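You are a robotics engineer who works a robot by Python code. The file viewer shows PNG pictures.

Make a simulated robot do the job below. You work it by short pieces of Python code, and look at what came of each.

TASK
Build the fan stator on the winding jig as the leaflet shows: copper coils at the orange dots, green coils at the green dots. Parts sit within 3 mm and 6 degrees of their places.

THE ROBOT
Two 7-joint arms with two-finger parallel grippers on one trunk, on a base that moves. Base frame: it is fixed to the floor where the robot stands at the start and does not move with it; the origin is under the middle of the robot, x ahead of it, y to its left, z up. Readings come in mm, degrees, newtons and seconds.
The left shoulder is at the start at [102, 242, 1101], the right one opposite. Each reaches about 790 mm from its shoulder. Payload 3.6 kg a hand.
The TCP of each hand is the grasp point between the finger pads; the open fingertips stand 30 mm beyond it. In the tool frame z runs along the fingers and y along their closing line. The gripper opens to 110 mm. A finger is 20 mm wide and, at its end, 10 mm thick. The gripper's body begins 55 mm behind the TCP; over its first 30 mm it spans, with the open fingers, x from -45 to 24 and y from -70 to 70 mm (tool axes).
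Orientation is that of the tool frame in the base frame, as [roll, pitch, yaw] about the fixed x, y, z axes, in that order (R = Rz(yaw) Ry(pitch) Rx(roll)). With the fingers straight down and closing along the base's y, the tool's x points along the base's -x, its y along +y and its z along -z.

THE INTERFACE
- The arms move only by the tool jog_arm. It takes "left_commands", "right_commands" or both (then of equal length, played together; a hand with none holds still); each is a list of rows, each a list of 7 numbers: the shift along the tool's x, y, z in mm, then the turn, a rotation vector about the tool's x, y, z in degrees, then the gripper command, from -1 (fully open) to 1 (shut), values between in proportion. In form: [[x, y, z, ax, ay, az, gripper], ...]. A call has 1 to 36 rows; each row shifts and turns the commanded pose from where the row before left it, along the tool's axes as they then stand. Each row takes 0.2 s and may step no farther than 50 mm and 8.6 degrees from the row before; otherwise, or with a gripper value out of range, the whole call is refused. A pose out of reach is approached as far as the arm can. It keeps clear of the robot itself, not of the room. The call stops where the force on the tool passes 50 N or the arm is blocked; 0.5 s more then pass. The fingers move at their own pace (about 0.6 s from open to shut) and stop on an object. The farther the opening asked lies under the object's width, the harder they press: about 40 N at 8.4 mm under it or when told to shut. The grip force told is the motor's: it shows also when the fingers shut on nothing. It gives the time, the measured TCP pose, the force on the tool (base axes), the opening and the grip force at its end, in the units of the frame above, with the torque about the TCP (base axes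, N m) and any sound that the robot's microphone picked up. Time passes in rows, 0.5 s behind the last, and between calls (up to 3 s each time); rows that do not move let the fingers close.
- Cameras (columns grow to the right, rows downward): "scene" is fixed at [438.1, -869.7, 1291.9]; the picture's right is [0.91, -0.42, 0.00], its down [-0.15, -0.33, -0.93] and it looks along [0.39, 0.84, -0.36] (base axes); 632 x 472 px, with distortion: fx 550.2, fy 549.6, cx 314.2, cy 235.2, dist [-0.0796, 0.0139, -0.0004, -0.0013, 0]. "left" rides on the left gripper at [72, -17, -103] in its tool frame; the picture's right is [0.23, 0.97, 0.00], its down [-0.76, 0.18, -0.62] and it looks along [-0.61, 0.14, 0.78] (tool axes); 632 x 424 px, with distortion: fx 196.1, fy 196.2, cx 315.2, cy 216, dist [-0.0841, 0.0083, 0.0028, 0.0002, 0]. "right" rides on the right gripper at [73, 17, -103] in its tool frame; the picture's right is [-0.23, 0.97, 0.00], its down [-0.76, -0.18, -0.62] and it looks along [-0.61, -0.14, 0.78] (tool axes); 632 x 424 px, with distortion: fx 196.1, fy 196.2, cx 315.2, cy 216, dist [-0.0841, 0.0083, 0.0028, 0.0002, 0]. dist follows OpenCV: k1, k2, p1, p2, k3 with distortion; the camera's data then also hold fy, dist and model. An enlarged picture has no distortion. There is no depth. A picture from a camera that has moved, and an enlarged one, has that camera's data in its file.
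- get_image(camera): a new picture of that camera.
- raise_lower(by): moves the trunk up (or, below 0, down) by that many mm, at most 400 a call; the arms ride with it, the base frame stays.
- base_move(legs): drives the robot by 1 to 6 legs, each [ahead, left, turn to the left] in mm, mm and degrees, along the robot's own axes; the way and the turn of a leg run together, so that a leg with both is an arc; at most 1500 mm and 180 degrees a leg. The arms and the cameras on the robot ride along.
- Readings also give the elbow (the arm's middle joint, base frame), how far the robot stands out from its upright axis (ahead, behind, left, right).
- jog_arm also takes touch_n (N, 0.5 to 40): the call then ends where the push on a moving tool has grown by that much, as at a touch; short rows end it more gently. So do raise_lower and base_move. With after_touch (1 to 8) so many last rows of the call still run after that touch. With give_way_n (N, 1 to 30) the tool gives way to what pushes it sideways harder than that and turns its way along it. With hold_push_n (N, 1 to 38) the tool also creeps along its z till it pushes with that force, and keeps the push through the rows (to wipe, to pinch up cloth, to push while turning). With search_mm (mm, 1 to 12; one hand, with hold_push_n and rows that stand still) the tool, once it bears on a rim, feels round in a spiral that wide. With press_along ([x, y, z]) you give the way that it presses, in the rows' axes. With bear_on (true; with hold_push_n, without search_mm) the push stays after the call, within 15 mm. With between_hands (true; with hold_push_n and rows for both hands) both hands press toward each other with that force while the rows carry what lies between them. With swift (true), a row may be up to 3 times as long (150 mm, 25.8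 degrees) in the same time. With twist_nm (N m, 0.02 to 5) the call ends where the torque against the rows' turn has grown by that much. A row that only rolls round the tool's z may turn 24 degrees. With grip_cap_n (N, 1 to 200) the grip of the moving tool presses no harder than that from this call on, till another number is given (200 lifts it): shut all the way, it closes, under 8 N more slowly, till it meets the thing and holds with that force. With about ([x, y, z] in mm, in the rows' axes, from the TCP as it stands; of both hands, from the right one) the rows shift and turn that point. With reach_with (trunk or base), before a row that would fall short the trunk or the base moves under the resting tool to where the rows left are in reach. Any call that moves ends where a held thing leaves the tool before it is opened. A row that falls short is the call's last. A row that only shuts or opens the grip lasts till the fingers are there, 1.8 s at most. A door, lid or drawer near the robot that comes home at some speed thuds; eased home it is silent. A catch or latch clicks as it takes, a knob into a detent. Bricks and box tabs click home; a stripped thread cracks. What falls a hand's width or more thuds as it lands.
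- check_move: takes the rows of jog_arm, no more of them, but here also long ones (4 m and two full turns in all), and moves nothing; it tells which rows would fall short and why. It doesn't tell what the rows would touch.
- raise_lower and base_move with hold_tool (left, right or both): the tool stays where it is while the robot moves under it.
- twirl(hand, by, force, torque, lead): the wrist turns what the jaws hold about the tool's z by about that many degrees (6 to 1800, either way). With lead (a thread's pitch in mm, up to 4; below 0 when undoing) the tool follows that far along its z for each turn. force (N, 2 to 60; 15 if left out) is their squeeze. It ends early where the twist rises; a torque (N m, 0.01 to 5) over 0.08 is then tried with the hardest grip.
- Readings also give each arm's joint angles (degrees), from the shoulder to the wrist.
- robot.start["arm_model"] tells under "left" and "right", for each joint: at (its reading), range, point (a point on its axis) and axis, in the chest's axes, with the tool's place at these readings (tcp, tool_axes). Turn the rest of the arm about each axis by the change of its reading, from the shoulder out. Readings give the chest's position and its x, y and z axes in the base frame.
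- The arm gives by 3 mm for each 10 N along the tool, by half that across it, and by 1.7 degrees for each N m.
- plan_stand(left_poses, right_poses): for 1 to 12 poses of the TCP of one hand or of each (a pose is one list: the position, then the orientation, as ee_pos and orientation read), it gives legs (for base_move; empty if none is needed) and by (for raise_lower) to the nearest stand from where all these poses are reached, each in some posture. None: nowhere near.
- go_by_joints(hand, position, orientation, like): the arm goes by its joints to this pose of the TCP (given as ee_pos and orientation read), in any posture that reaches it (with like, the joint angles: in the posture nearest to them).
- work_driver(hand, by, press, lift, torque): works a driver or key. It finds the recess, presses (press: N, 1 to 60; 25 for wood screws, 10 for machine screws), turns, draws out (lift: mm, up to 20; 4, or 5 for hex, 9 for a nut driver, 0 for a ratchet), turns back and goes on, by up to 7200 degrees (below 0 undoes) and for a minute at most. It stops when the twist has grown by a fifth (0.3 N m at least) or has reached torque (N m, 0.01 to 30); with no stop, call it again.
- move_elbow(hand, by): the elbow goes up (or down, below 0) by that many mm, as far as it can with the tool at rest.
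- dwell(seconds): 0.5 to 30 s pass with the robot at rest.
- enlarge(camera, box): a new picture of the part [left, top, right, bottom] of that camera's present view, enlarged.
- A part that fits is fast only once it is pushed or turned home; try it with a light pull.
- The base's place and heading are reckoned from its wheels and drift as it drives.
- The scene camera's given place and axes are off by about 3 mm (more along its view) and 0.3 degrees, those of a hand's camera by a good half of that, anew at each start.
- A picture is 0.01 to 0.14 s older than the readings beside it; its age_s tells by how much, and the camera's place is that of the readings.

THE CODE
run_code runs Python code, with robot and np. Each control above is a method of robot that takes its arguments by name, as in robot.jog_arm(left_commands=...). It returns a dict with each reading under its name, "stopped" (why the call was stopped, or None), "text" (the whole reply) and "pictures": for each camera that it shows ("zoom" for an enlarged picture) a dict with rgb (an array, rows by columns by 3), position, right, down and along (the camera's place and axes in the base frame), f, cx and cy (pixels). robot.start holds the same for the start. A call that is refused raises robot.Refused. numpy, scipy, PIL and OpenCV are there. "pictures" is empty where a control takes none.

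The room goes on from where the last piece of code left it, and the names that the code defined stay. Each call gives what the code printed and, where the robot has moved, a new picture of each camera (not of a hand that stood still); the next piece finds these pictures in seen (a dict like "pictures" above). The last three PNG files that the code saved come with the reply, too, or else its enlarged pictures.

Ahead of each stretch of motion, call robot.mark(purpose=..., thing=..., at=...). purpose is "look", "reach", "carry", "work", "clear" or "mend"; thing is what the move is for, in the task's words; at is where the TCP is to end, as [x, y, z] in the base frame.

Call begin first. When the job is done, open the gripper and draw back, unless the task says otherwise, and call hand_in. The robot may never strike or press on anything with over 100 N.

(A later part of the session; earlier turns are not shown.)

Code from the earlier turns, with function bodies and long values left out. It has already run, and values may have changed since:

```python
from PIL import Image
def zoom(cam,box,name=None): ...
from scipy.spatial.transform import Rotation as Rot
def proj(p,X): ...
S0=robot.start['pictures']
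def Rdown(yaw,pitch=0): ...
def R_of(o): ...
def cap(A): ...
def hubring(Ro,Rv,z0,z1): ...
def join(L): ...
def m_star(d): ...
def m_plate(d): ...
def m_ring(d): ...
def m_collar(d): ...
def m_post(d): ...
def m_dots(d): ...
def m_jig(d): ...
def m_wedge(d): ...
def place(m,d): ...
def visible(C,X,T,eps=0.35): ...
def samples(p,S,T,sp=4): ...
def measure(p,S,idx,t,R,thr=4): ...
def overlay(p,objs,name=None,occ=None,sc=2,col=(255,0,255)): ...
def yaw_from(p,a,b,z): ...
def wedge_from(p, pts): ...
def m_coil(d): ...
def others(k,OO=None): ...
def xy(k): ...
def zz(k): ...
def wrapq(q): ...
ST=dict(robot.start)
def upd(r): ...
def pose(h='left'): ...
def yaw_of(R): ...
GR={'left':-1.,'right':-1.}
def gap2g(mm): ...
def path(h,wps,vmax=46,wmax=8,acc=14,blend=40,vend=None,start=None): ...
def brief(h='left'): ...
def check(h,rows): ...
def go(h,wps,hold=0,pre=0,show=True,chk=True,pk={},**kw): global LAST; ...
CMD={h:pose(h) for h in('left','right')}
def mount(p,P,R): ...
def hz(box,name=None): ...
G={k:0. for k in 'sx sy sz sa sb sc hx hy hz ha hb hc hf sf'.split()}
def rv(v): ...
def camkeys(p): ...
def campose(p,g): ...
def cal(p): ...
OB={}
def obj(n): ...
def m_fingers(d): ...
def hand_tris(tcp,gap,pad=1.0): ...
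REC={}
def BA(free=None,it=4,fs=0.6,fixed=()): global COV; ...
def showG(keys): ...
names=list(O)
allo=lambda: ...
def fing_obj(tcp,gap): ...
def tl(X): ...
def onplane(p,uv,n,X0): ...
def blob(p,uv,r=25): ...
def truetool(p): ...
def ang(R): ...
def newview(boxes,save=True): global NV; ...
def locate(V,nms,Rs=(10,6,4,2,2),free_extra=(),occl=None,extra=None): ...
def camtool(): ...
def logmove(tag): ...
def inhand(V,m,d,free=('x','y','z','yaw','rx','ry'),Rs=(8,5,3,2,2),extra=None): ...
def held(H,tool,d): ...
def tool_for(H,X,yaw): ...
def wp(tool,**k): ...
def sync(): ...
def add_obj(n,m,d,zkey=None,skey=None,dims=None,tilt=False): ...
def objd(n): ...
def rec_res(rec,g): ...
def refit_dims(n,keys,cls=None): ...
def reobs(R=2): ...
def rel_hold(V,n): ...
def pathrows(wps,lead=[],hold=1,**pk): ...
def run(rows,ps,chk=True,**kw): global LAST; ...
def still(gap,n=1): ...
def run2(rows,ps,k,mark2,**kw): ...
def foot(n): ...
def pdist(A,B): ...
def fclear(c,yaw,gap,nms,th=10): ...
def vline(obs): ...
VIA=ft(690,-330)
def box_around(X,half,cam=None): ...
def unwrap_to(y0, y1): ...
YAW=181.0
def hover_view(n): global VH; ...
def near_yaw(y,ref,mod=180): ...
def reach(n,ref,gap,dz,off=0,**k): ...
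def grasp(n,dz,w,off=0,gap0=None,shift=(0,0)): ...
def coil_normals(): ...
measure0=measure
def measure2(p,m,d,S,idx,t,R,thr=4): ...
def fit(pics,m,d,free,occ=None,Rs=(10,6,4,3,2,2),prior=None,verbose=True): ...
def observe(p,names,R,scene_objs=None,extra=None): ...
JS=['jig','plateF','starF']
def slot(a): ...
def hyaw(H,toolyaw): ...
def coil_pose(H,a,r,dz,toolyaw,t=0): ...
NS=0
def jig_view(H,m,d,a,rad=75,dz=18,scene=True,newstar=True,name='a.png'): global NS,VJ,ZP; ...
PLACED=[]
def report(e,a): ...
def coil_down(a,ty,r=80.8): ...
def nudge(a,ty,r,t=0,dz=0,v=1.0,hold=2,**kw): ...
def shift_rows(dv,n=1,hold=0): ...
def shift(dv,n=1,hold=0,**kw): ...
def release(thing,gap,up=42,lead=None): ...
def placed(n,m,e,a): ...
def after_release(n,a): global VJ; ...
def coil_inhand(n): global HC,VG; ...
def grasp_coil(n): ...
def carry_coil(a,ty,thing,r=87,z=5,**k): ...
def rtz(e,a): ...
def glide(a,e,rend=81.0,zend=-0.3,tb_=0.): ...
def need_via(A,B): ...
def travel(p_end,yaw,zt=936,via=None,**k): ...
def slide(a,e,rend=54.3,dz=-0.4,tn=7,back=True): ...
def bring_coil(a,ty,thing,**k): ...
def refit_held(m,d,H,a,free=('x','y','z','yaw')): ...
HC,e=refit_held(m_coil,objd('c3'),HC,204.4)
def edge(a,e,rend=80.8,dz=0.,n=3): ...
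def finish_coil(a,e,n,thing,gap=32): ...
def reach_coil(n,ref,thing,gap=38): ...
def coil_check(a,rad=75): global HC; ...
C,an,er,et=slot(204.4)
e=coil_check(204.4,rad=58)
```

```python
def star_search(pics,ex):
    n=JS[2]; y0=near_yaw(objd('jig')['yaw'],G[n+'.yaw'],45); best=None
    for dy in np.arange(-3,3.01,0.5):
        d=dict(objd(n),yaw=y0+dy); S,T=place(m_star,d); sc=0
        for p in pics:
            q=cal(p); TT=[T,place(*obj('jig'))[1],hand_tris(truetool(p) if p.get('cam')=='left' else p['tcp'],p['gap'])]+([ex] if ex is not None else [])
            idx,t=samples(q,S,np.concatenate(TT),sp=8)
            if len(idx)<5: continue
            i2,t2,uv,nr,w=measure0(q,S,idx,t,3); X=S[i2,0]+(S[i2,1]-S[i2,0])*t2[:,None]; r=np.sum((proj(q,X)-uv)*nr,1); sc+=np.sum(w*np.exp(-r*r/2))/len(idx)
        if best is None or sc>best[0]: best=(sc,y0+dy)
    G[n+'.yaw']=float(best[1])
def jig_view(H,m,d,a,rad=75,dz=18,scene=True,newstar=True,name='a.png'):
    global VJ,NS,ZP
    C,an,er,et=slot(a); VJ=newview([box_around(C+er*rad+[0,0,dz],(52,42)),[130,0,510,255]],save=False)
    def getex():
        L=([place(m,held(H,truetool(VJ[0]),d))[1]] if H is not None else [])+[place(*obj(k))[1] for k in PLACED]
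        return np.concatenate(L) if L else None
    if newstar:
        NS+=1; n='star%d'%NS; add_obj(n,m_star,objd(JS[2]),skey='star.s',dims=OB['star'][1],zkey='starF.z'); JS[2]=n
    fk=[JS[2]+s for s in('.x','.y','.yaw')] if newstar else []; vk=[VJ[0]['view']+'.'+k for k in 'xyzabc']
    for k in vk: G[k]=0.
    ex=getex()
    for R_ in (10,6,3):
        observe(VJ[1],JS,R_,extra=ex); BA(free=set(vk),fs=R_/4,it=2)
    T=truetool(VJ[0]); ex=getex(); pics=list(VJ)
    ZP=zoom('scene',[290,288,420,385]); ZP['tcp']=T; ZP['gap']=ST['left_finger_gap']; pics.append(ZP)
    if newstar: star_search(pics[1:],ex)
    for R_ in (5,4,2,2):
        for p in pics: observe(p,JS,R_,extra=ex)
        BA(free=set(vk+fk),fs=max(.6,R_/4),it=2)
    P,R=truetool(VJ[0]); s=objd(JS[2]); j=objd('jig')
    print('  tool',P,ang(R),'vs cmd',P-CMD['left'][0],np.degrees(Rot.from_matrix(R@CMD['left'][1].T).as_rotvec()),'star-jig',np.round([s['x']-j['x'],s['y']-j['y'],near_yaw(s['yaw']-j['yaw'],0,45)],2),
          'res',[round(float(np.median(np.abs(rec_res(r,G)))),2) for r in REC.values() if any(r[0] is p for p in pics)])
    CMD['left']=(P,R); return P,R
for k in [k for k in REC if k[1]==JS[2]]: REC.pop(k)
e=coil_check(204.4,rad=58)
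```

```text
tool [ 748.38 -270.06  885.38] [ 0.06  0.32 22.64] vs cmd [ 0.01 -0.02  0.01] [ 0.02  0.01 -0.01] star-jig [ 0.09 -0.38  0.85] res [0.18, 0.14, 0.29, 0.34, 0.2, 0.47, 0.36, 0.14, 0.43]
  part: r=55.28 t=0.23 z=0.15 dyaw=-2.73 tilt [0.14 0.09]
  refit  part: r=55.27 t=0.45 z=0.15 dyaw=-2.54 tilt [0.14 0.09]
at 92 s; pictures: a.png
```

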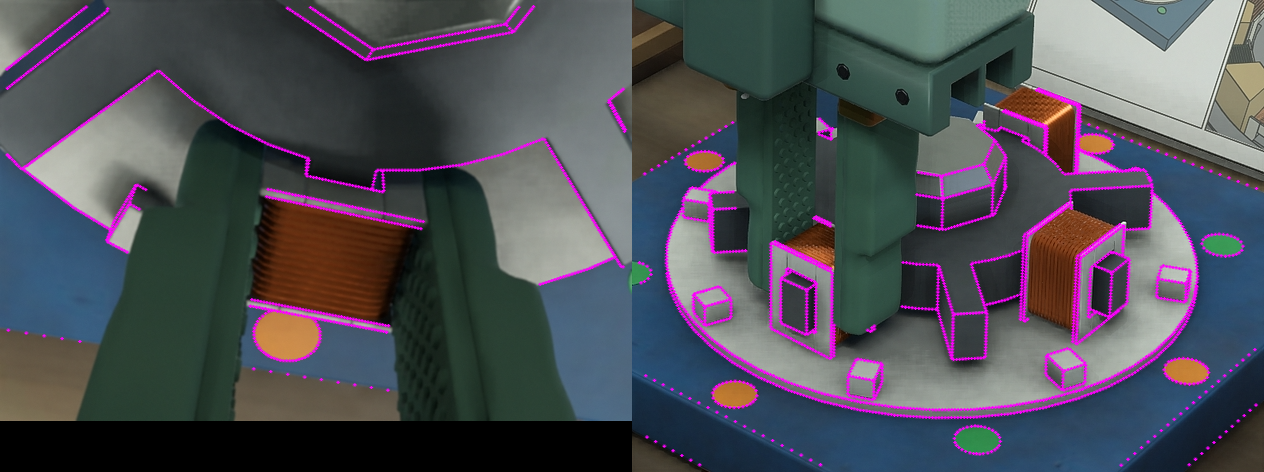

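```python
def after_release(n,a):
    global VJ
    VJ=newview([[130,0,510,255]],save=False); vk=[VJ[0]['view']+'.'+k for k in 'xyzabc']
    for k in vk: G[k]=0.
    ex=np.concatenate([place(*obj(k))[1] for k in PLACED])
    for R_ in (10,6,3,2): observe(VJ[0],JS,R_,extra=ex); BA(free=set(vk),fs=max(.6,R_/4),it=2)
    CMD['left']=truetool(VJ[0]); m,d=obj(n); oc=np.concatenate([hand_tris(CMD['left'],VJ[0]['gap'])]+[place(*obj(k))[1] for k in JS+PLACED if k!=n])
    C,an,er,et=slot(a); z=hz(box_around([d['x'],d['y'],d['z']+25],(45,36))); z['view']=VJ[0]['view']
    e=fit([cal(z)],m,d,['x','y','yaw'],occ=oc,Rs=(9,5,3,2),verbose=False,prior={'x':3,'y':3,'yaw':4}); print('  left at:',end=''); report(e,a)
    for k in('x','y','yaw'): G[n+'.'+k]=e[k]
    overlay(cal(z),[obj(k) for k in JS+PLACED],'b.png',sc=1,occ=hand_tris(CMD['left'],VJ[0]['gap'],0))
placed('k204',m_coil,e,204.4); release('copper coil',33); after_release('k204',204.4)
reach_coil('c1',17,'copper coil')
```

```text
t=95.0 pos=[ 749.4 -270.   928. ] ori=[-179.5, 0.4, 22.4] err=[1.02 0.06 0.62] eang=[ 0.25  0.24 -0.24] F=[0.0, -0.3, -0.4] T=[0.02, -0.02, -0.04] gap=32.7 gf=0.0 q=[94.6, -1.1, -78.3, 91.7, 127.9, -128.1, -20.8] stop=None
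  left at:  part: r=55.18 t=0.02 z=0.00 dyaw=-2.39 tilt [0 0]
t=98.8 pos=[752.3 255.7 904.9] ori=[-179.8, -0.2, 17.4] err=[ 4.44 -1.8   6.33] eang=[ 0.25 -0.13 -0.11] F=[0.1, 0.1, -0.8] T=[0.03, 0.01, 0.03] gap=37.9 gf=0.1 q=[63.9, 81.9, -48.3, 109.2, 124.0, -115.5, -99.3] stop=None
v36 corr [ 0.3  -0.01  0.23  0.05 -0.08  0.03] sd [0.12 0.08 0.06 0.03 0.04 0.02] res {'w4': 0.41, 'c1': 0.27, 'collar': 0.68, 'w3': 0.42, 'w5': 0.28, 'w6': 0.47, 'w7': 0.22, 'g2': 0.39, 'g4': 0.15}
  tool [749.7  255.78 903.11] [ 0.03 -0.31 17.53] | vs cmd [ 1.85 -1.72  4.54] [ 0.03 -0.31  0.02] | reading-true [ 2.6  -0.08  1.79] [ 0.22  0.18 -0.13]
  tool [749.71 255.83 903.1 ] [ 0.03 -0.32 17.52] c1 [747.88 257.61 824.57  17.6 ] rel [-1.63 -2.34 78.51]
elbow [476.1, 349.9, 1077.1]
at 99 s; pictures: scene, left, b.png, a.png
```

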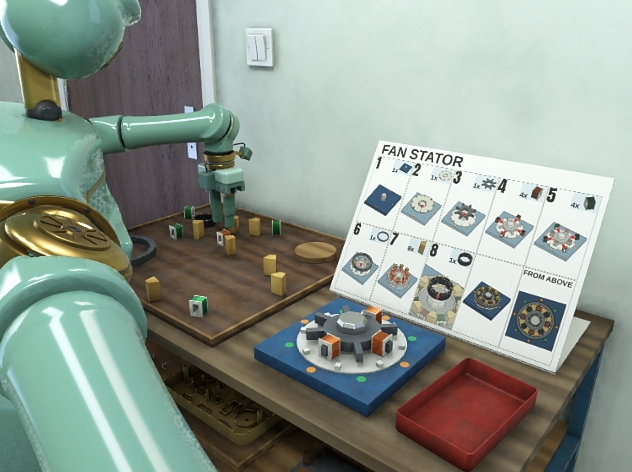

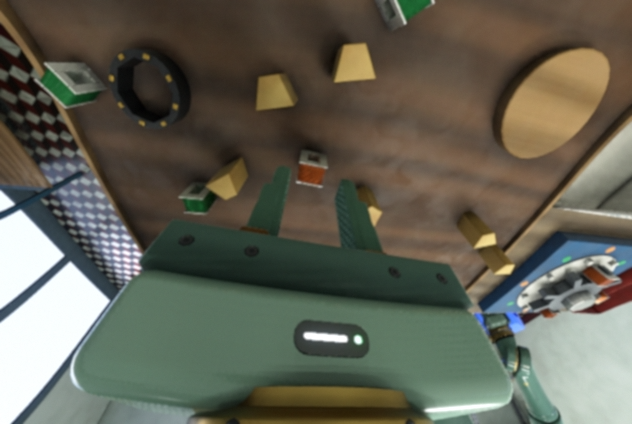

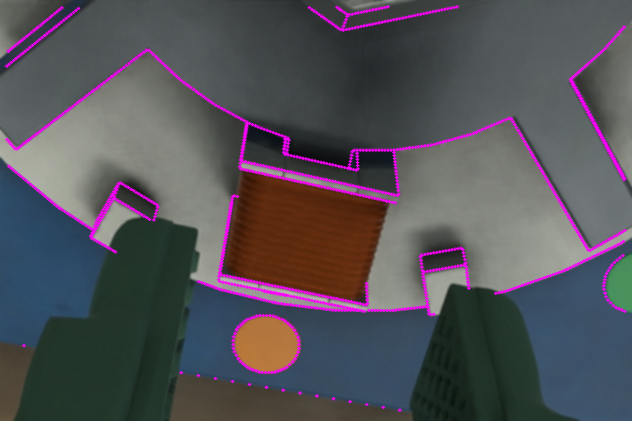

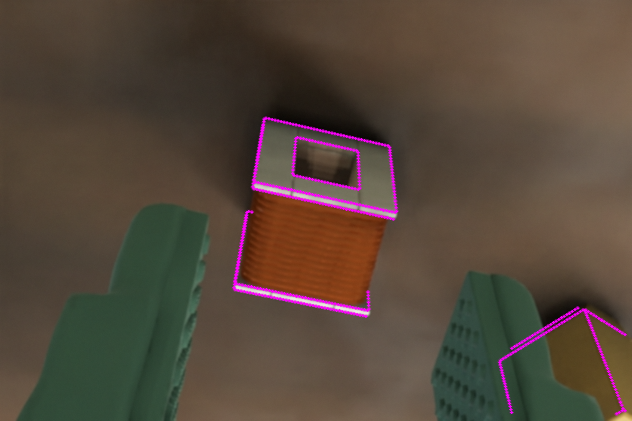

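```python
def travel0(p_end,yaw,tilt=(0,0,0),zt=928,via=True,g=None,v_end=14,hold=2,rl=25,pre=None):
    global YAW
    P,R=CMD['left']; y0=YAW+((yaw_of(R)-YAW+180)%360-180); p_end=np.array(p_end,float); top=p_end if pre is None else np.array(pre,float)
    pts=[]
    if P[2]<zt-14: pts.append(np.array([P[0],P[1],zt]))
    if via: pts.append(np.array([*VIA,zt]))
    pts.append(np.array([top[0],top[1],max(zt,top[2]+8)]))
    s=np.cumsum([np.linalg.norm(b[:2]-a[:2]) for a,b in zip([P]+pts,pts)]); W=[]; yp=y0
    for i,(q,si) in enumerate(zip(pts,s)):
        y=y0+(yaw-y0)*si/s[-1]; w=dict(p=q,yaw=y,wind=unwrap_to(yp,y)); yp=y
        if si==0: w=dict(p=q,r=rl,v=30)
        elif i<len(pts)-1: w['r']=130
        else:
            w['r']=22; w['tilt']=list(tilt)
            if g is not None: w['g']=g
        W.append(w)
    if pre is not None: W.append(dict(p=top,v=18,r=9))
    W.append(dict(p=p_end,v=v_end))
    rows,ps=pathrows(W,hold=hold); r=run(rows,ps); YAW=yaw; return r
def carry_coil(a,ty,thing,r=87,z=6.5,**k):
    T=coil_pose(HC,a,r,z,ty); A=ang(T[1]); pre=coil_pose(HC,a,r+12,z+7,ty)[0]
    robot.mark(purpose='carry',thing=thing,at=list(coil_pose(HC,a,54.5,0,ty)[0]))
    travel(T[0],near_yaw(A[2],ty,360),tilt=(A[0],A[1],0),pre=pre,v_end=7,**k)
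def scene_box(X,h=(30,26)):
    u=proj(S0['scene'],np.array(X)-[G['sx'],0,0])[0]; return [int(round(v)) for v in np.r_[u-h,u+h]]
def refit_held(m,d,H,a,free=('x','y','z','yaw'),prior={'x':1.5,'y':1.5,'z':1.0,'yaw':1.5},Rs=(7,4,3,2)):
    P,R=CMD['left']; e=held(H,(P,R),d); occ=np.concatenate([hand_tris((P,R),VJ[0]['gap'],0.3)]+[place(*obj(k))[1] for k in JS+PLACED])
    zc=zoom('scene',scene_box([e['x'],e['y'],e['z']+18]))
    e2=fit([cal(VJ[0]),cal(zc)],m,e,list(free),occ=occ,Rs=Rs,verbose=False,prior=prior); print('  both ',end=''); report(e2,a)
    ob=[(m,e2)]+[obj(k) for k in JS+PLACED]; occ=hand_tris((P,R),VJ[0]['gap'],0)
    A=overlay(cal(VJ[0]),ob,occ=occ,sc=1); B=overlay(cal(zc),ob,occ=occ,sc=1); Image.fromarray(np.hstack([np.pad(A,((0,B.shape[0]-A.shape[0]),(0,0),(0,0))),B])).save('a.png')
    H=(R.T@(np.array([e2['x'],e2['y'],e2['z']])-P),R.T@R_of([e2['rx'],e2['ry'],e2['yaw']])); print('  in hand',H[0],e2['_n'],round(e2['_e'],2)); return H,e2
def bring_coil(a,ty,thing,**k):
    global HC
    carry_coil(a,ty,thing,**k); e=coil_check(a); HC,e=refit_held(m_coil,objd('c3'),HC,a); r,t,z=rtz(e,a); assert r>82 and z>0.8 and abs(t)<6
    glide(a,e,rend=81.3,zend=-0.2); return coil_check(a)
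e=grasp_coil('c1'); assert 21<ST['left_finger_gap']<24 and e['_e']<0.6
e=bring_coil(114.4,-65.6,'copper coil'); print(ST['left_elbow'])
```

```text
t=101.4 pos=[751.5 259.1 868.6] ori=[-179.7, -0.1, 17.5] err=[4.38 1.73 2.03] eang=[ 0.32 -0.   -0.1 ] F=[0.6, -1.1, 0.7] T=[-0.07, -0.09, 0.02] gap=22.7 gf=39.3 q=[58.8, 81.7, -49.6, 108.4, 117.3, -107.3, -104.0] stop=None
v37 corr [ 0.98 -0.35 -0.42 -0.05 -0.07  0.05] sd [0.11 0.07 0.06 0.03 0.04 0.02] res {'w4': 0.38, 'collar': 0.48, 'w3': 0.34, 'w5': 0.41, 'w6': 0.47, 'w7': 0.17, 'g2': 0.57, 'g4': 0.23}
  tool [748.78 258.08 865.68] [-0.03 -0.16 17.65] | vs cmd [ 1.67  0.71 -0.9 ] [-0.03 -0.16  0.05] | reading-true [2.72 1.02 2.92] [ 0.35  0.15 -0.15]
{'x': 748.08, 'y': 257.77, 'yaw': 17.22, '_n': 173, '_e': 0.78}
  in hand [-0.87  0.03 41.1 ] rot [ 0.07  0.14 -0.43]
Traceback (most recent call last):
  File "code69", line 37, in <module>
    e=grasp_coil('c1'); assert 21<ST['left_finger_gap']<24 and e['_e']<0.6
                               ^^^^^^^^^^^^^^^^^^^^^^^^^^^^^^^^^^^^^^^^^^^
AssertionError
at 101 s; pictures: scene, left, b.png
```

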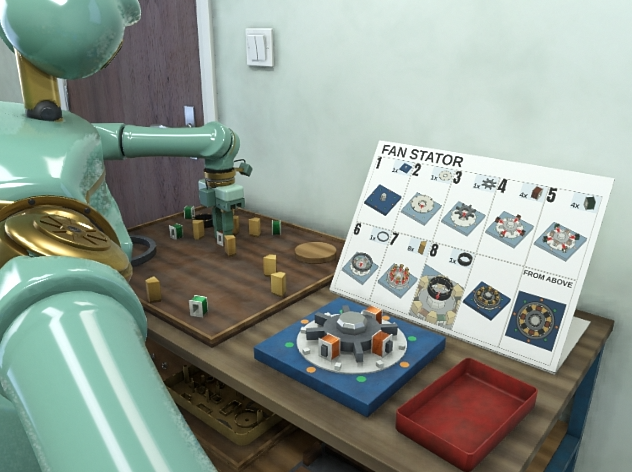

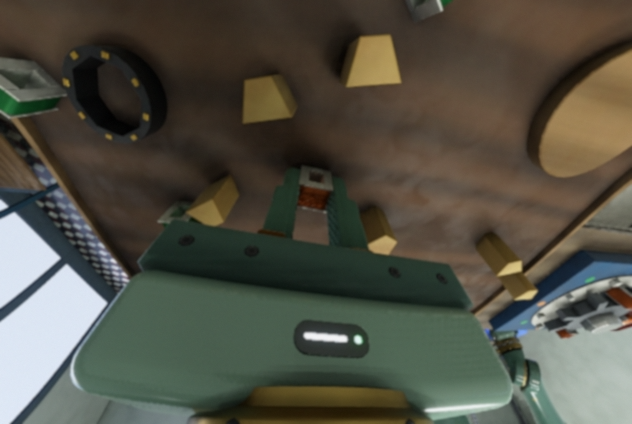

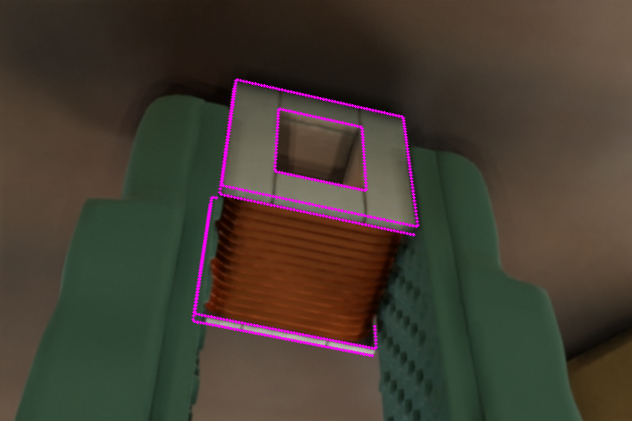

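```python
def inhand_tilt(V,m,e):
    P,R=truetool(V[0]); e2=fit([cal(V[0])],m,e,['x','y','z','yaw','rx','ry'],occ=hand_tris((P,R),V[0]['gap'],0.3),Rs=(5,3,2),prior={'z':0.5,'rx':1.5,'ry':1.5})
    H=(R.T@(np.array([e2['x'],e2['y'],e2['z']])-P),R.T@R_of([e2['rx'],e2['ry'],e2['yaw']])); print('  in hand',H[0],np.degrees(Rot.from_matrix(Rdown(0)@H[1]).as_euler('xyz'))); return H,e2
H_,e_=inhand_tilt(VG,m_coil,e)
if max(abs(e_['rx']),abs(e_['ry']))<1.3:
    e=bring_coil(114.4,-65.6,'copper coil'); print(ST['left_elbow'])
```

```text
{'x': 747.83, 'y': 257.78, 'z': 824.53, 'yaw': 17.14, 'rx': 0.31, 'ry': 0.52, '_n': 179, '_e': 0.12}
  in hand [-1.1  -0.05 41.15] [ 0.39  0.66 -0.5 ]
t=105.5 pos=[ 760.8 -165.7  889.4] ori=[179.8, 0.3, -64.4] err=[-0.48  2.5  -1.16] eang=[ 0.34  0.3  -0.05] F=[0.9, -0.2, -0.8] T=[-0.03, -0.01, 0.01] gap=22.7 gf=39.6 q=[82.7, 16.5, -71.8, 106.9, 125.8, -136.5, -108.3] stop=None
  tool [ 758.02 -166.49  886.72] [  0.22   0.68 -64.3 ] vs cmd [-3.26  1.71 -3.84] [0.37 0.67 0.06] star-jig [ 0.18 -0.34  0.81] res [0.17, 0.25, 0.33, 0.43, 0.16, 0.36, 0.51, 0.13, 0.43]
  part: r=90.39 t=2.71 z=2.68 dyaw=0.10 tilt [-0.45  0.62]
  refit  part: r=90.35 t=2.54 z=2.68 dyaw=0.18 tilt [-0.45  0.62]
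  both   part: r=90.47 t=2.55 z=2.42 dyaw=0.37 tilt [-0.45  0.62]
  in hand [-0.94 -0.12 41.35] 187 0.34
t=107.2 pos=[ 767.6 -172.4  888.7] ori=[179.8, 0.3, -64.4] err=[3.37 1.3  4.6 ] eang=[-0.03 -0.37 -0.11] F=[0.2, 0.4, -0.4] T=[0.01, 0.02, 0.01] gap=22.8 gf=39.2 q=[82.6, 14.9, -71.5, 104.4, 125.1, -136.6, -109.3] stop=None
  tool [ 764.91 -173.72  885.7 ] [  0.22   0.73 -64.31] vs cmd [ 0.68 -0.02  1.6 ] [ 0.01  0.05 -0.02] star-jig [ 0.2  -0.29  0.82] res [0.34, 0.37, 0.46, 0.18, 0.39, 0.52, 0.13, 0.43]
  part: r=80.97 t=-0.55 z=1.40 dyaw=0.35 tilt [-0.49  0.65]
  refit  part: r=80.95 t=-0.35 z=1.40 dyaw=0.27 tilt [-0.49  0.65]
[709.7, 100.0, 1002.8]
at 107 s; pictures: scene, left, a.png
```

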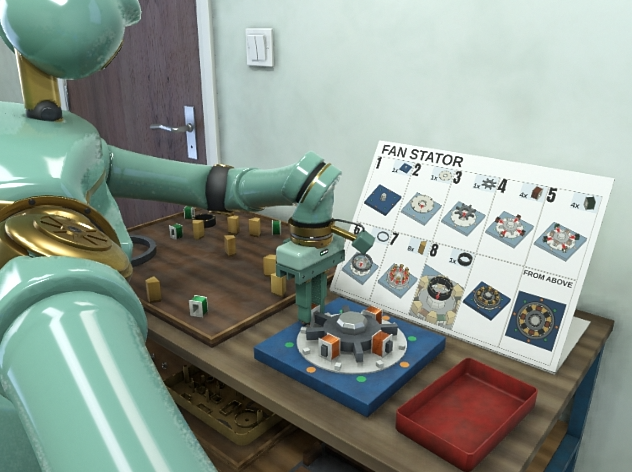

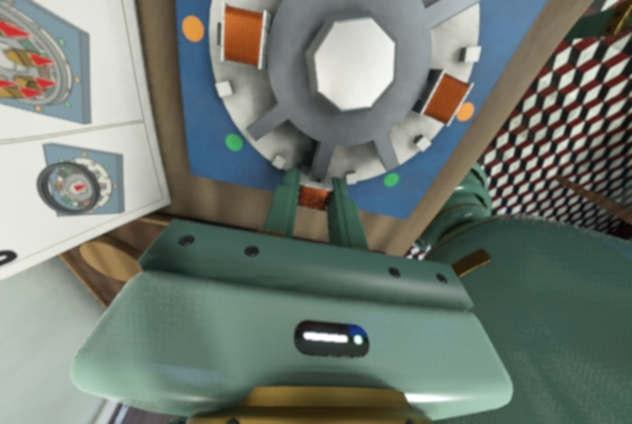

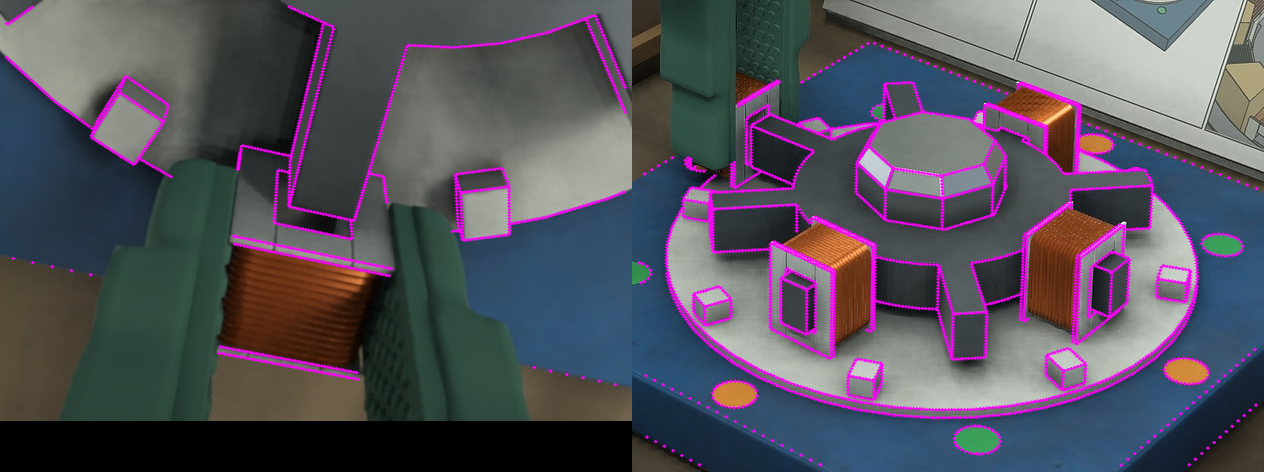

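```python
def settle(a,e,dr=0.3):
    C,an,er,et=slot(a); r,t,z=rtz(e,a); shift(-dr*er-t*et+[0,0,-z-0.3],n=2,touch_n=8); return coil_check(a)
e=settle(114.4,e)
```

```text
t=107.8 pos=[ 767.5 -172.6  887.3] ori=[179.8, 0.3, -64.4] err=[2.79 1.54 3.3 ] eang=[-0.04 -0.42 -0.09] F=[-0.6, 0.8, 0.4] T=[0.0, -0.04, 0.01] gap=22.8 gf=39.2 q=[82.5, 14.9, -71.5, 104.3, 124.9, -136.6, -109.5] stop=None
  tool [ 765.3  -173.82  884.97] [  0.21   0.72 -64.29] vs cmd [0.58 0.33 0.97] [-0.02 -0.    0.02] star-jig [ 0.21 -0.24  0.81] res [0.33, 0.31, 0.44, 0.14, 0.43, 0.5, 0.13, 0.41]
  part: r=80.67 t=-0.82 z=0.67 dyaw=0.38 tilt [-0.49  0.63]
  refit  part: r=80.72 t=-0.69 z=0.67 dyaw=0.26 tilt [-0.49  0.63]
at 108 s; pictures: scene, a.png
```

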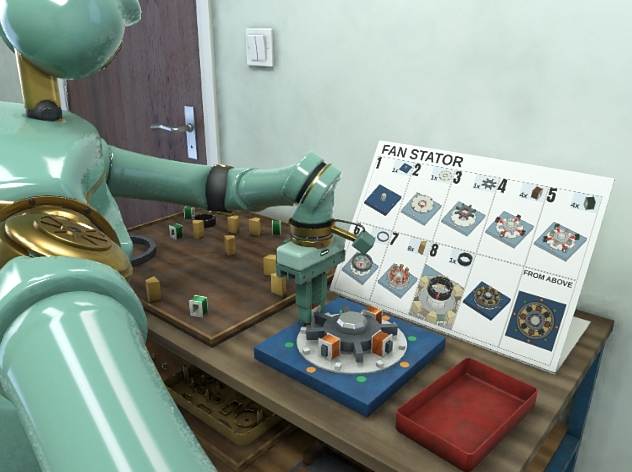

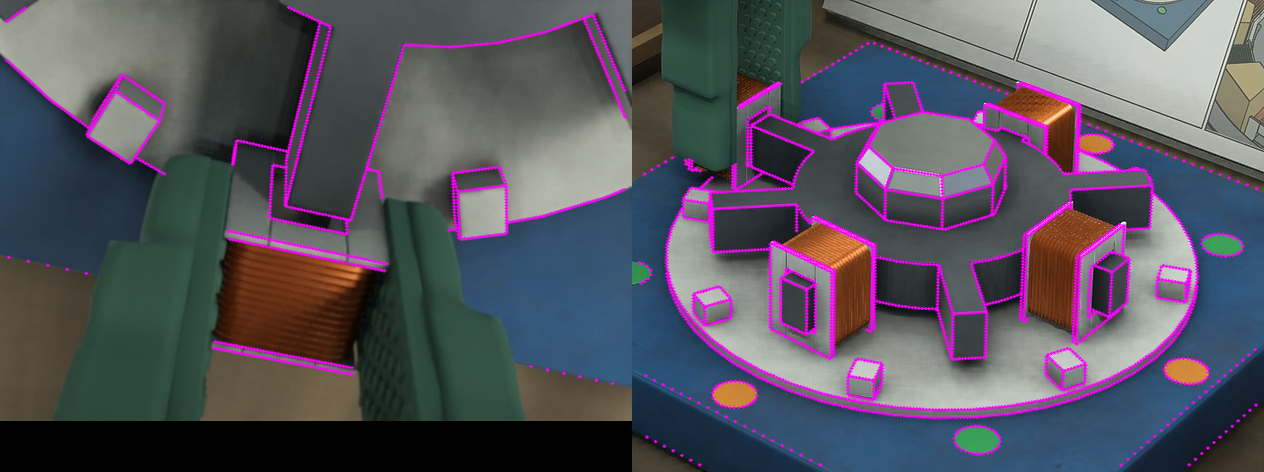

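```python
e=settle(114.4,e,dr=0.2)
```

```text
t=108.4 pos=[ 766.7 -172.9  886.7] ori=[179.9, 0.3, -64.4] err=[1.95 1.39 2.7 ] eang=[ 0.02 -0.5  -0.11] F=[0.6, -0.3, 1.5] T=[-0.06, -0.05, 0.0] gap=22.8 gf=38.8 q=[82.5, 14.8, -71.6, 104.5, 124.7, -136.5, -109.3] stop=None
  tool [ 764.53 -174.47  884.61] [  0.23   0.66 -64.3 ] vs cmd [-0.22 -0.18  0.61] [ 0.03 -0.06 -0.02] star-jig [ 0.21 -0.27  0.79] res [0.34, 0.28, 0.45, 0.15, 0.37, 0.52, 0.13, 0.44]
  part: r=80.42 t=0.12 z=0.31 dyaw=0.38 tilt [-0.42  0.63]
  refit  part: r=80.48 t=0.22 z=0.31 dyaw=0.26 tilt [-0.42  0.63]
at 108 s; pictures: scene, a.png
```

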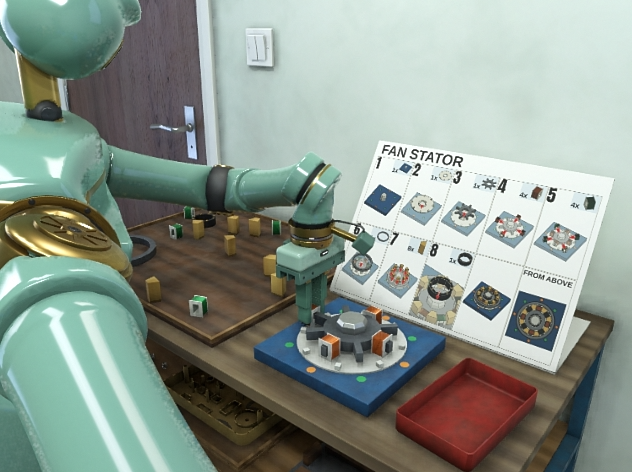

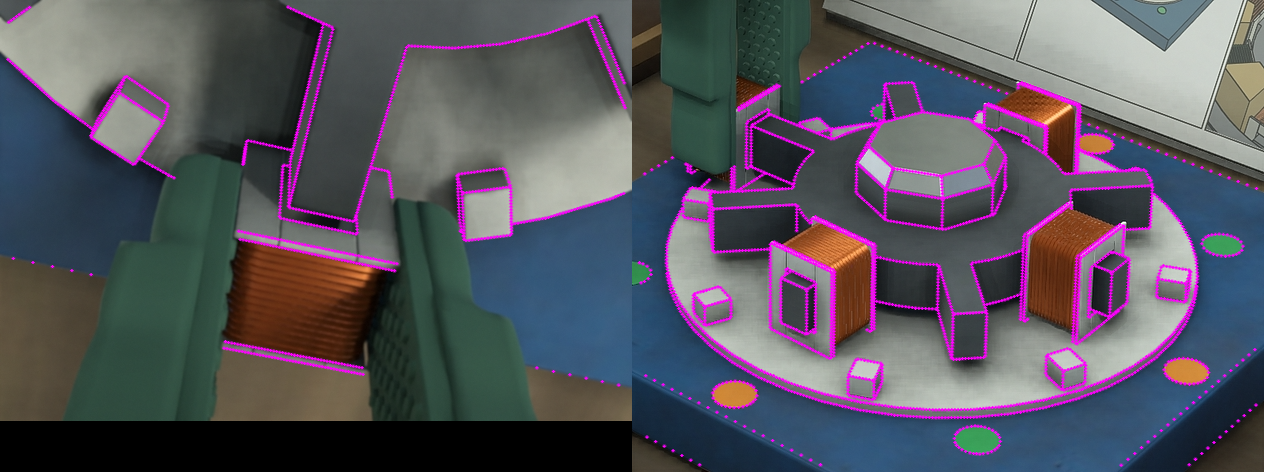

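```python
def finish_coil(a,e,n,thing,gap=32,rend=54.7,back=False):
    r,t,z=rtz(e,a); assert abs(t)<0.7 and z<0.5,(r,t,z)
    robot.mark(purpose='work',thing=thing+' onto its tooth',at=list(CMD['left'][0]-slot(a)[2]*(r-54.5)))
    slide(a,e,rend=rend,dz=0 if ST['left_wrist_force'][2]>1.2 else -0.3,back=back); stopped=ST['stopped']; e=coil_check(a,rad=58); r,t,z=rtz(e,a)
    globals()['e']=e
    assert not stopped and 53.1<r<55.9,(r,stopped)
    placed(n,m_coil,e,a); release(thing,gap); after_release(n,a)
finish_coil(114.4,e,'k114','copper coil')
d=objd('g2'); print(d['yaw'],fclear(np.array([d['x'],d['y']]),d['yaw'],38,[k for k in names if k!='g2']))
```

```text
aim t at end 0
t=110.9 pos=[ 777.7 -197.   887.9] ori=[179.9, 0.3, -64.4] err=[2.01 0.72 3.29] eang=[-0.   -0.44 -0.1 ] F=[-1.5, 1.0, 3.1] T=[0.07, -0.03, 0.0] gap=22.8 gf=39.7 q=[82.9, 10.1, -71.5, 98.4, 123.2, -136.4, -111.0] stop=None
  tool [ 775.36 -198.15  884.56] [  0.26   0.58 -64.3 ] vs cmd [-0.33 -0.43 -0.05] [ 0.03 -0.08  0.01] star-jig [ 0.13 -0.27  0.87] res [0.23, 0.22, 0.25, 0.43, 0.2, 0.39, 0.49, 0.13, 0.45]
  part: r=54.35 t=0.18 z=0.25 dyaw=0.31 tilt [-0.34  0.62]
  refit  part: r=54.39 t=0.34 z=0.25 dyaw=0.18 tilt [-0.34  0.62]
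t=113.8 pos=[ 778.8 -197.5  928.2] ori=[179.8, 0.3, -64.4] err=[3.44 0.65 1.64] eang=[-0.08 -0.27 -0.11] F=[0.5, -0.3, 0.9] T=[-0.01, 0.04, 0.0] gap=31.6 gf=0.0 q=[89.9, 10.5, -72.3, 98.6, 130.6, -136.4, -108.8] stop=None
  left at:  part: r=54.05 t=-0.12 z=0.00 dyaw=0.28 tilt [0 0]
24.406897653598314 {'w5': 13.8}
at 114 s; pictures: scene, left, a.png, b.png
```

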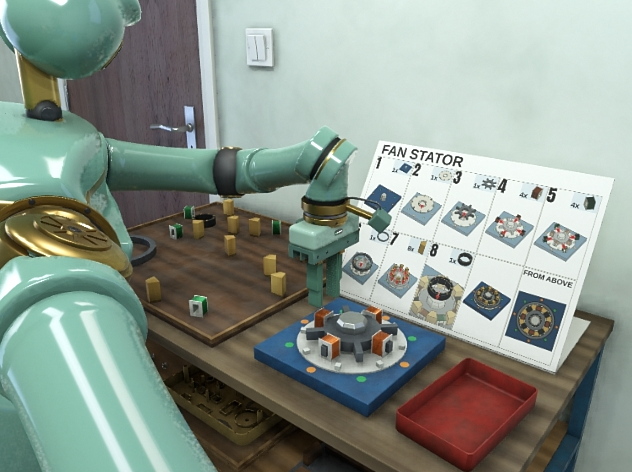

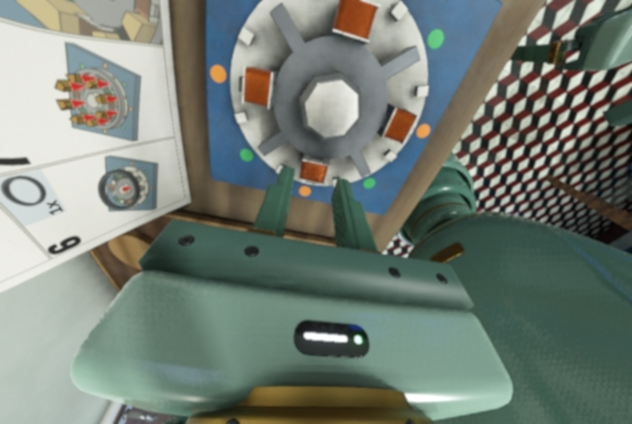

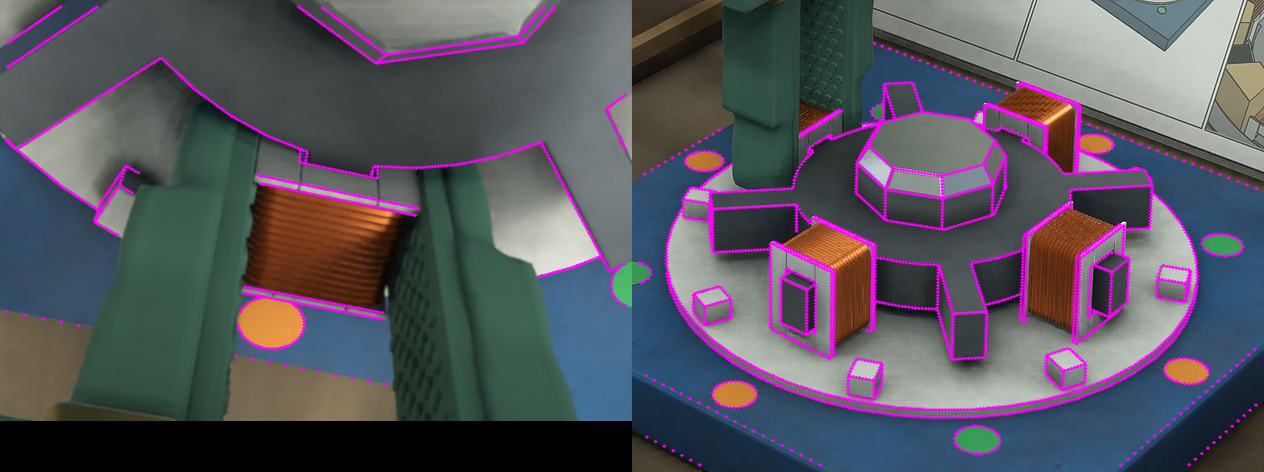

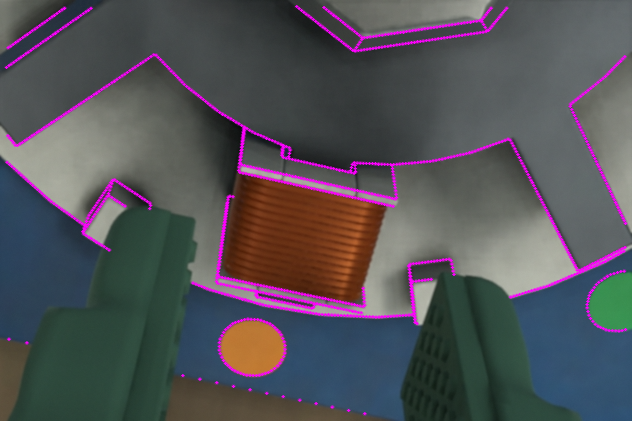

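```python
def longcheck(seq):
    P,R=CMD['left']; y=YAW; rows=[]
    for p,yaw in seq:
        p=np.array(p,float); n=max(1,int(abs(yaw-y)/60)+1); P0=P.copy(); y0=y
        for i in range(1,n+1):
            Pn=P0+(p-P0)*i/n; Rn=Rdown(y0+(yaw-y0)*i/n)
            rows.append([*map(float,R.T@(Pn-P)),*map(float,np.degrees(Rot.from_matrix(R.T@Rn).as_rotvec())),GR['left']]); P,R=Pn,Rn
        y=yaw
    return check('left',rows)
def sp(a,r,z): C,an,er,et=slot(a); return C+er*r+[0,0,z]
def op(n,z): d=objd(n); return [d['x'],d['y'],d['z']+z]
print('69 at -110:',longcheck([(op('g2',110),24),(op('g2',42),24),(op('g2',110),24),(sp(69.4,99,90),-110.6),(sp(69.4,87,42),-110.6),(sp(69.4,54,42),-110.6)]))
print('69 at 249:',longcheck([(op('g4',110),158),(op('g4',42),158),(op('g4',110),158),(sp(69.4,99,90),249.4),(sp(69.4,87,42),249.4),(sp(69.4,54,42),249.4)]))
print('g1:',longcheck([(op('g1',110),46),(op('g1',42),46)]))
print('w1:',longcheck([(op('w1',120),100),(op('w1',62),100)]))
print('g3:',longcheck([(op('g3',110),146),(op('g3',42),146)]))
print('339:',longcheck([(sp(339.4,99,90),159.4),(sp(339.4,87,42),159.4)]))
reach_coil('g2',24,'green coil')
```

```text
69 at -110: every row is in reach
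69 at 249: every row is in reach
g1: left hand would fall short: row 2, 3 (row 2: joint 4 at its end (1 is at the shoulder); short by 29.0 mm and 14.0 degrees; the last pose is in reach with the trunk moved by 50.0 mm; with reach_with the robot looks for a place from which the rows are in reach)
w1: left hand would fall short: row 2, 3, 4 (row 2: joint 4 at its end (1 is at the shoulder); short by 18.0 mm and 8.0 degrees; the last pose is in reach with the trunk moved by 150.0 mm; with reach_with the robot looks for a place from which the rows are in reach)
g3: every row is in reach
339: every row is in reach
t=117.7 pos=[662.7 342.8 902. ] ori=[179.8, -0.5, 24.3] err=[ 2.98 -1.05  3.43] eang=[ 0.02 -0.54 -0.11] F=[-0.2, -0.2, -0.2] T=[-0.01, 0.01, -0.02] gap=38.1 gf=0.1 q=[80.3, 103.8, -74.5, 111.3, 122.3, -97.8, -118.1] stop=None
v44 corr [-0.17  0.28 -0.14 -0.26  0.12 -0.09] sd [0.1  0.11 0.06 0.04 0.03 0.01] res {'w5': 0.46, 'g2': 0.3, 'ring': 0.39, 'collar': 1.15, 'w4': 0.71, 'w6': 0.5, 'w7': 0.72, 'g3': 0.45}
  tool [660.55 343.36 899.49] [-0.5  -0.5  24.32] | vs cmd [ 0.83 -0.49  0.92] [-0.5  -0.5  -0.09] | reading-true [ 2.15 -0.56  2.51] [ 0.52 -0.04 -0.01]
  tool [660.71 343.23 899.55] [-0.38 -0.41 24.32] g2 [659.73 343.96 824.57  24.43] rel [-0.88 -1.74 74.96]
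elbow [376.6, 355.5, 1130.7]
at 118 s; pictures: scene, left, a.png
```

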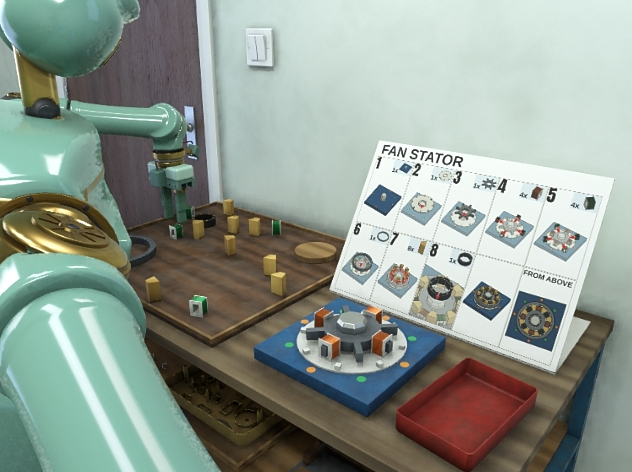

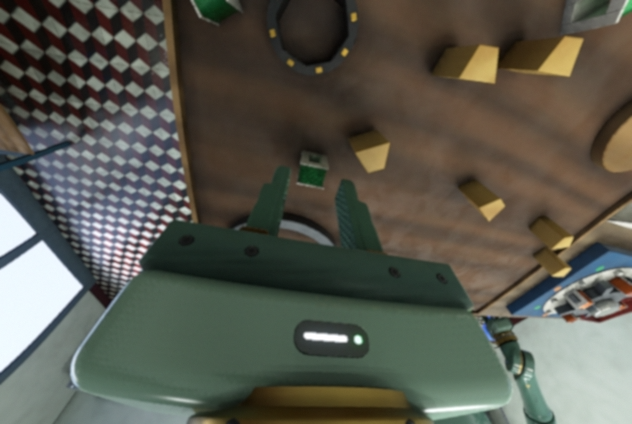

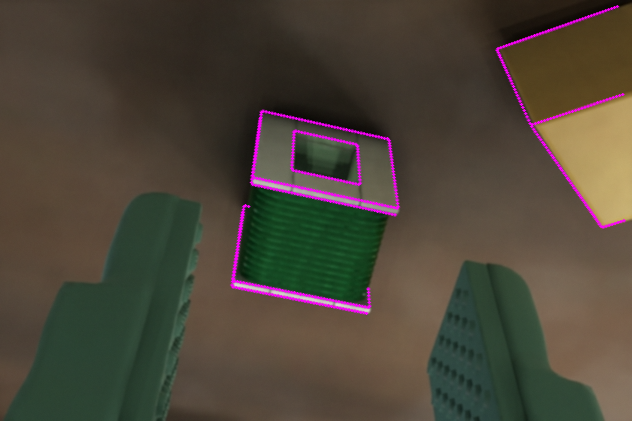

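```python
def grasp_coil(n):
    global HC
    x=CMD['left'][1][:2,0]; grasp(n,42,24,shift=-1.2*x); e=coil_inhand(n); H_,e_=inhand_tilt(VG,m_coil,e)
    assert 21<ST['left_finger_gap']<24 and e_['_e']<0.5 and max(abs(e_['rx']),abs(e_['ry']))<1.5
    HC=H_; return e_
def bring_coil(a,ty,thing,**k):
    global HC
    carry_coil(a,ty,thing,z=7,**k); e=coil_check(a); HC,e=refit_held(m_coil,objd('c3'),HC,a); r,t,z=rtz(e,a); assert r>82 and z>0.8 and abs(t)<6
    glide(a,e,rend=81.5,zend=-0.6); return coil_check(a)
e=grasp_coil('g2')
e=bring_coil(159.4,-20.6,'green coil'); print(ST['left_elbow'])
```

```text
t=120.4 pos=[660.7 344.3 869.1] ori=[-179.8, -0.1, 24.3] err=[2.06 0.84 2.53] eang=[ 0.22 -0.01 -0.13] F=[-0.5, 0.1, 0.0] T=[0.0, -0.03, 0.01] gap=22.6 gf=39.2 q=[78.1, 102.7, -78.7, 110.9, 116.9, -90.5, -120.5] stop=None
v45 corr [-0.48 -0.04  1.17  0.03 -0.   -0.07] sd [0.14 0.1  0.12 0.04 0.06 0.02] res {'w5': 0.55, 'collar': 1.29, 'w4': 0.82, 'w6': 0.46, 'g3': 0.47}
  tool [657.94 343.61 865.17] [-0.09 -0.03 24.3 ] | vs cmd [-0.7   0.15 -1.4 ] [-0.09 -0.03 -0.13] | reading-true [2.76 0.69 3.93] [0.31 0.02 0.  ]
{'x': 658.91, 'y': 343.98, 'yaw': 24.43, '_n': 200, '_e': 0.44}
  in hand [ 1.04 -0.01 40.59] rot [ 0.09 -0.01  0.13]
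{'x': 658.82, 'y': 343.94, 'z': 824.6, 'yaw': 24.52, 'rx': 0.01, 'ry': 0.34, '_n': 206, '_e': 0.17}
  in hand [ 0.94  0.   40.56] [0.11 0.32 0.22]
t=124.9 pos=[ 719.6 -215.   887.7] ori=[-179.7, -0.1, -19.9] err=[ 4.57  1.25 -2.82] eang=[0.46 0.07 0.08] F=[-0.6, 1.2, 0.6] T=[0.0, 0.0, 0.0] gap=22.6 gf=39.2 q=[86.0, 9.1, -77.8, 108.3, 124.0, -131.1, -56.8] stop=None
  tool [ 717.78 -215.67  885.39] [ -0.1    0.07 -19.76] vs cmd [ 2.75  0.58 -5.12] [0.11 0.34 0.22] star-jig [ 0.19 -0.29  0.82] res [0.14, 0.35, 0.25, 0.4, 0.19, 0.43, 0.51, 0.12, 0.45]
  part: r=84.93 t=-1.41 z=1.87 dyaw=0.27 tilt [-0.01  0.36]
  refit  part: r=84.98 t=-1.41 z=1.87 dyaw=0.16 tilt [-0.01  0.36]
  both   part: r=84.95 t=-1.43 z=1.93 dyaw=0.16 tilt [-0.01  0.36]
  in hand [ 0.92 -0.02 40.51] 154 0.21
t=126.4 pos=[ 720.9 -216.8  885.9] ori=[-179.7, -0.1, -19.9] err=[0.36 1.38 3.03] eang=[ 0.34 -0.27 -0.14] F=[-1.1, 0.1, 0.4] T=[-0.01, 0.03, 0.0] gap=22.6 gf=39.5 q=[85.7, 8.7, -77.7, 107.5, 123.5, -131.1, -57.3] stop=None
  tool [ 719.61 -217.96  883.66] [ -0.1    0.11 -19.8 ] vs cmd [-0.93  0.22  0.8 ] [-0.    0.04 -0.04] star-jig [ 0.21 -0.29  0.81] res [0.36, 0.32, 0.4, 0.2, 0.39, 0.53, 0.11, 0.46]
  part: r=82.50 t=0.13 z=0.19 dyaw=0.12 tilt [-0.03  0.4 ]
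  refit  part: r=82.47 t=0.13 z=0.19 dyaw=0.06 tilt [-0.03  0.4 ]
[718.6, 65.9, 1014.9]
at 126 s; pictures: scene, left, b.png, a.png
```

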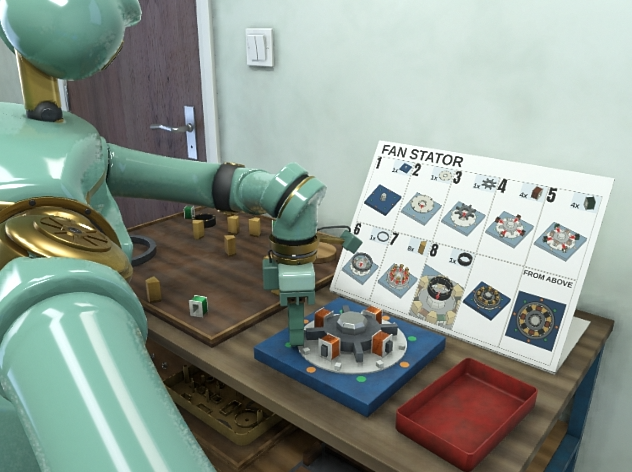

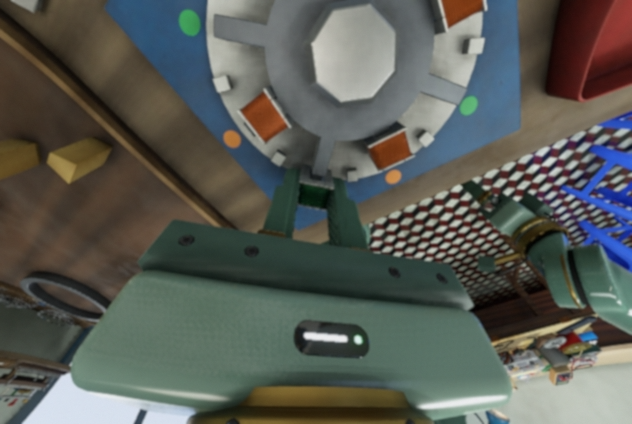

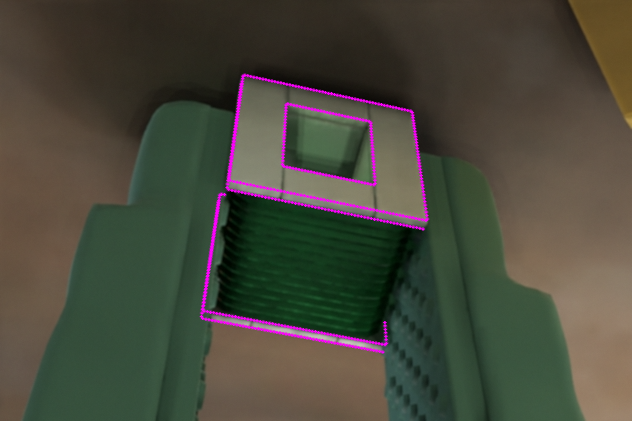

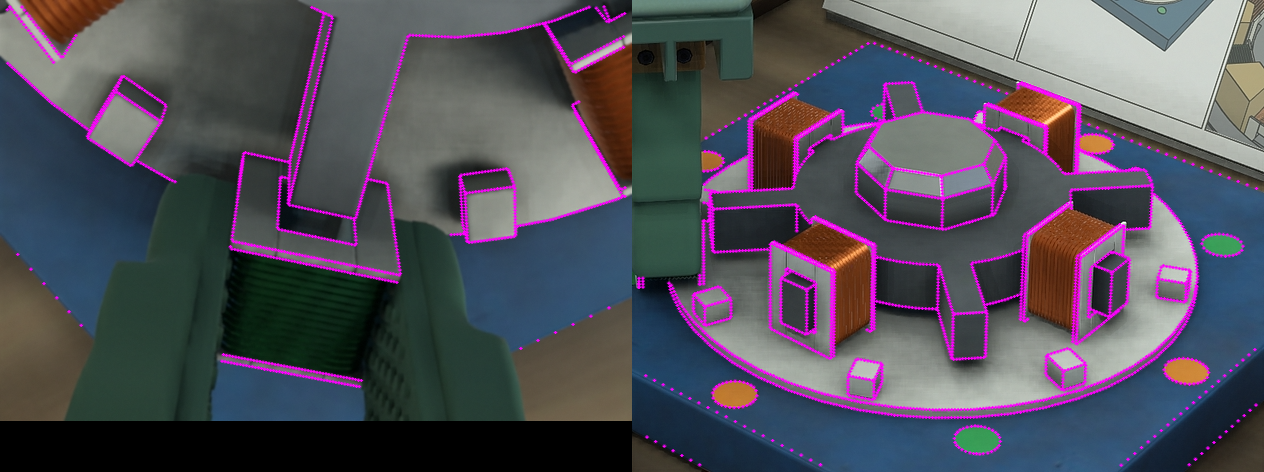

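```python
finish_coil(159.4,e,'k159','green coil',gap=29.5)
```

```text
aim t at end 0
t=129.0 pos=[ 747.1 -226.4  886.1] ori=[-179.7, -0.1, -19.9] err=[1.32 0.84 2.74] eang=[ 0.35 -0.31 -0.1 ] F=[-0.3, 1.4, 1.6] T=[0.04, -0.03, 0.02] gap=22.6 gf=38.6 q=[84.7, 6.4, -75.4, 100.7, 122.5, -133.0, -61.5] stop=None
  tool [ 745.11 -227.79  883.6 ] [ -0.07   0.04 -19.83] vs cmd [-0.67 -0.55  0.24] [ 0.02 -0.07 -0.04] star-jig [ 0.02 -0.39  0.87] res [0.36, 0.27, 0.27, 0.39, 0.18, 0.49, 0.48, 0.12, 0.45]
  part: r=54.98 t=0.50 z=0.14 dyaw=0.03 tilt [0.02 0.34]
  refit  part: r=55.00 t=0.49 z=0.14 dyaw=-0.02 tilt [0.02 0.34]
t=131.1 pos=[ 748.2 -226.9  927.2] ori=[-179.7, -0.1, -19.9] err=[3.09 0.89 1.6 ] eang=[ 0.32 -0.24 -0.07] F=[1.0, -0.3, -0.4] T=[0.01, -0.01, 0.02] gap=29.8 gf=0.1 q=[91.9, 6.4, -75.4, 100.9, 129.8, -132.9, -59.5] stop=None
  left at:  part: r=54.82 t=0.52 z=0.00 dyaw=0.06 tilt [0 0]
at 131 s; pictures: scene, left, a.png, b.png
```

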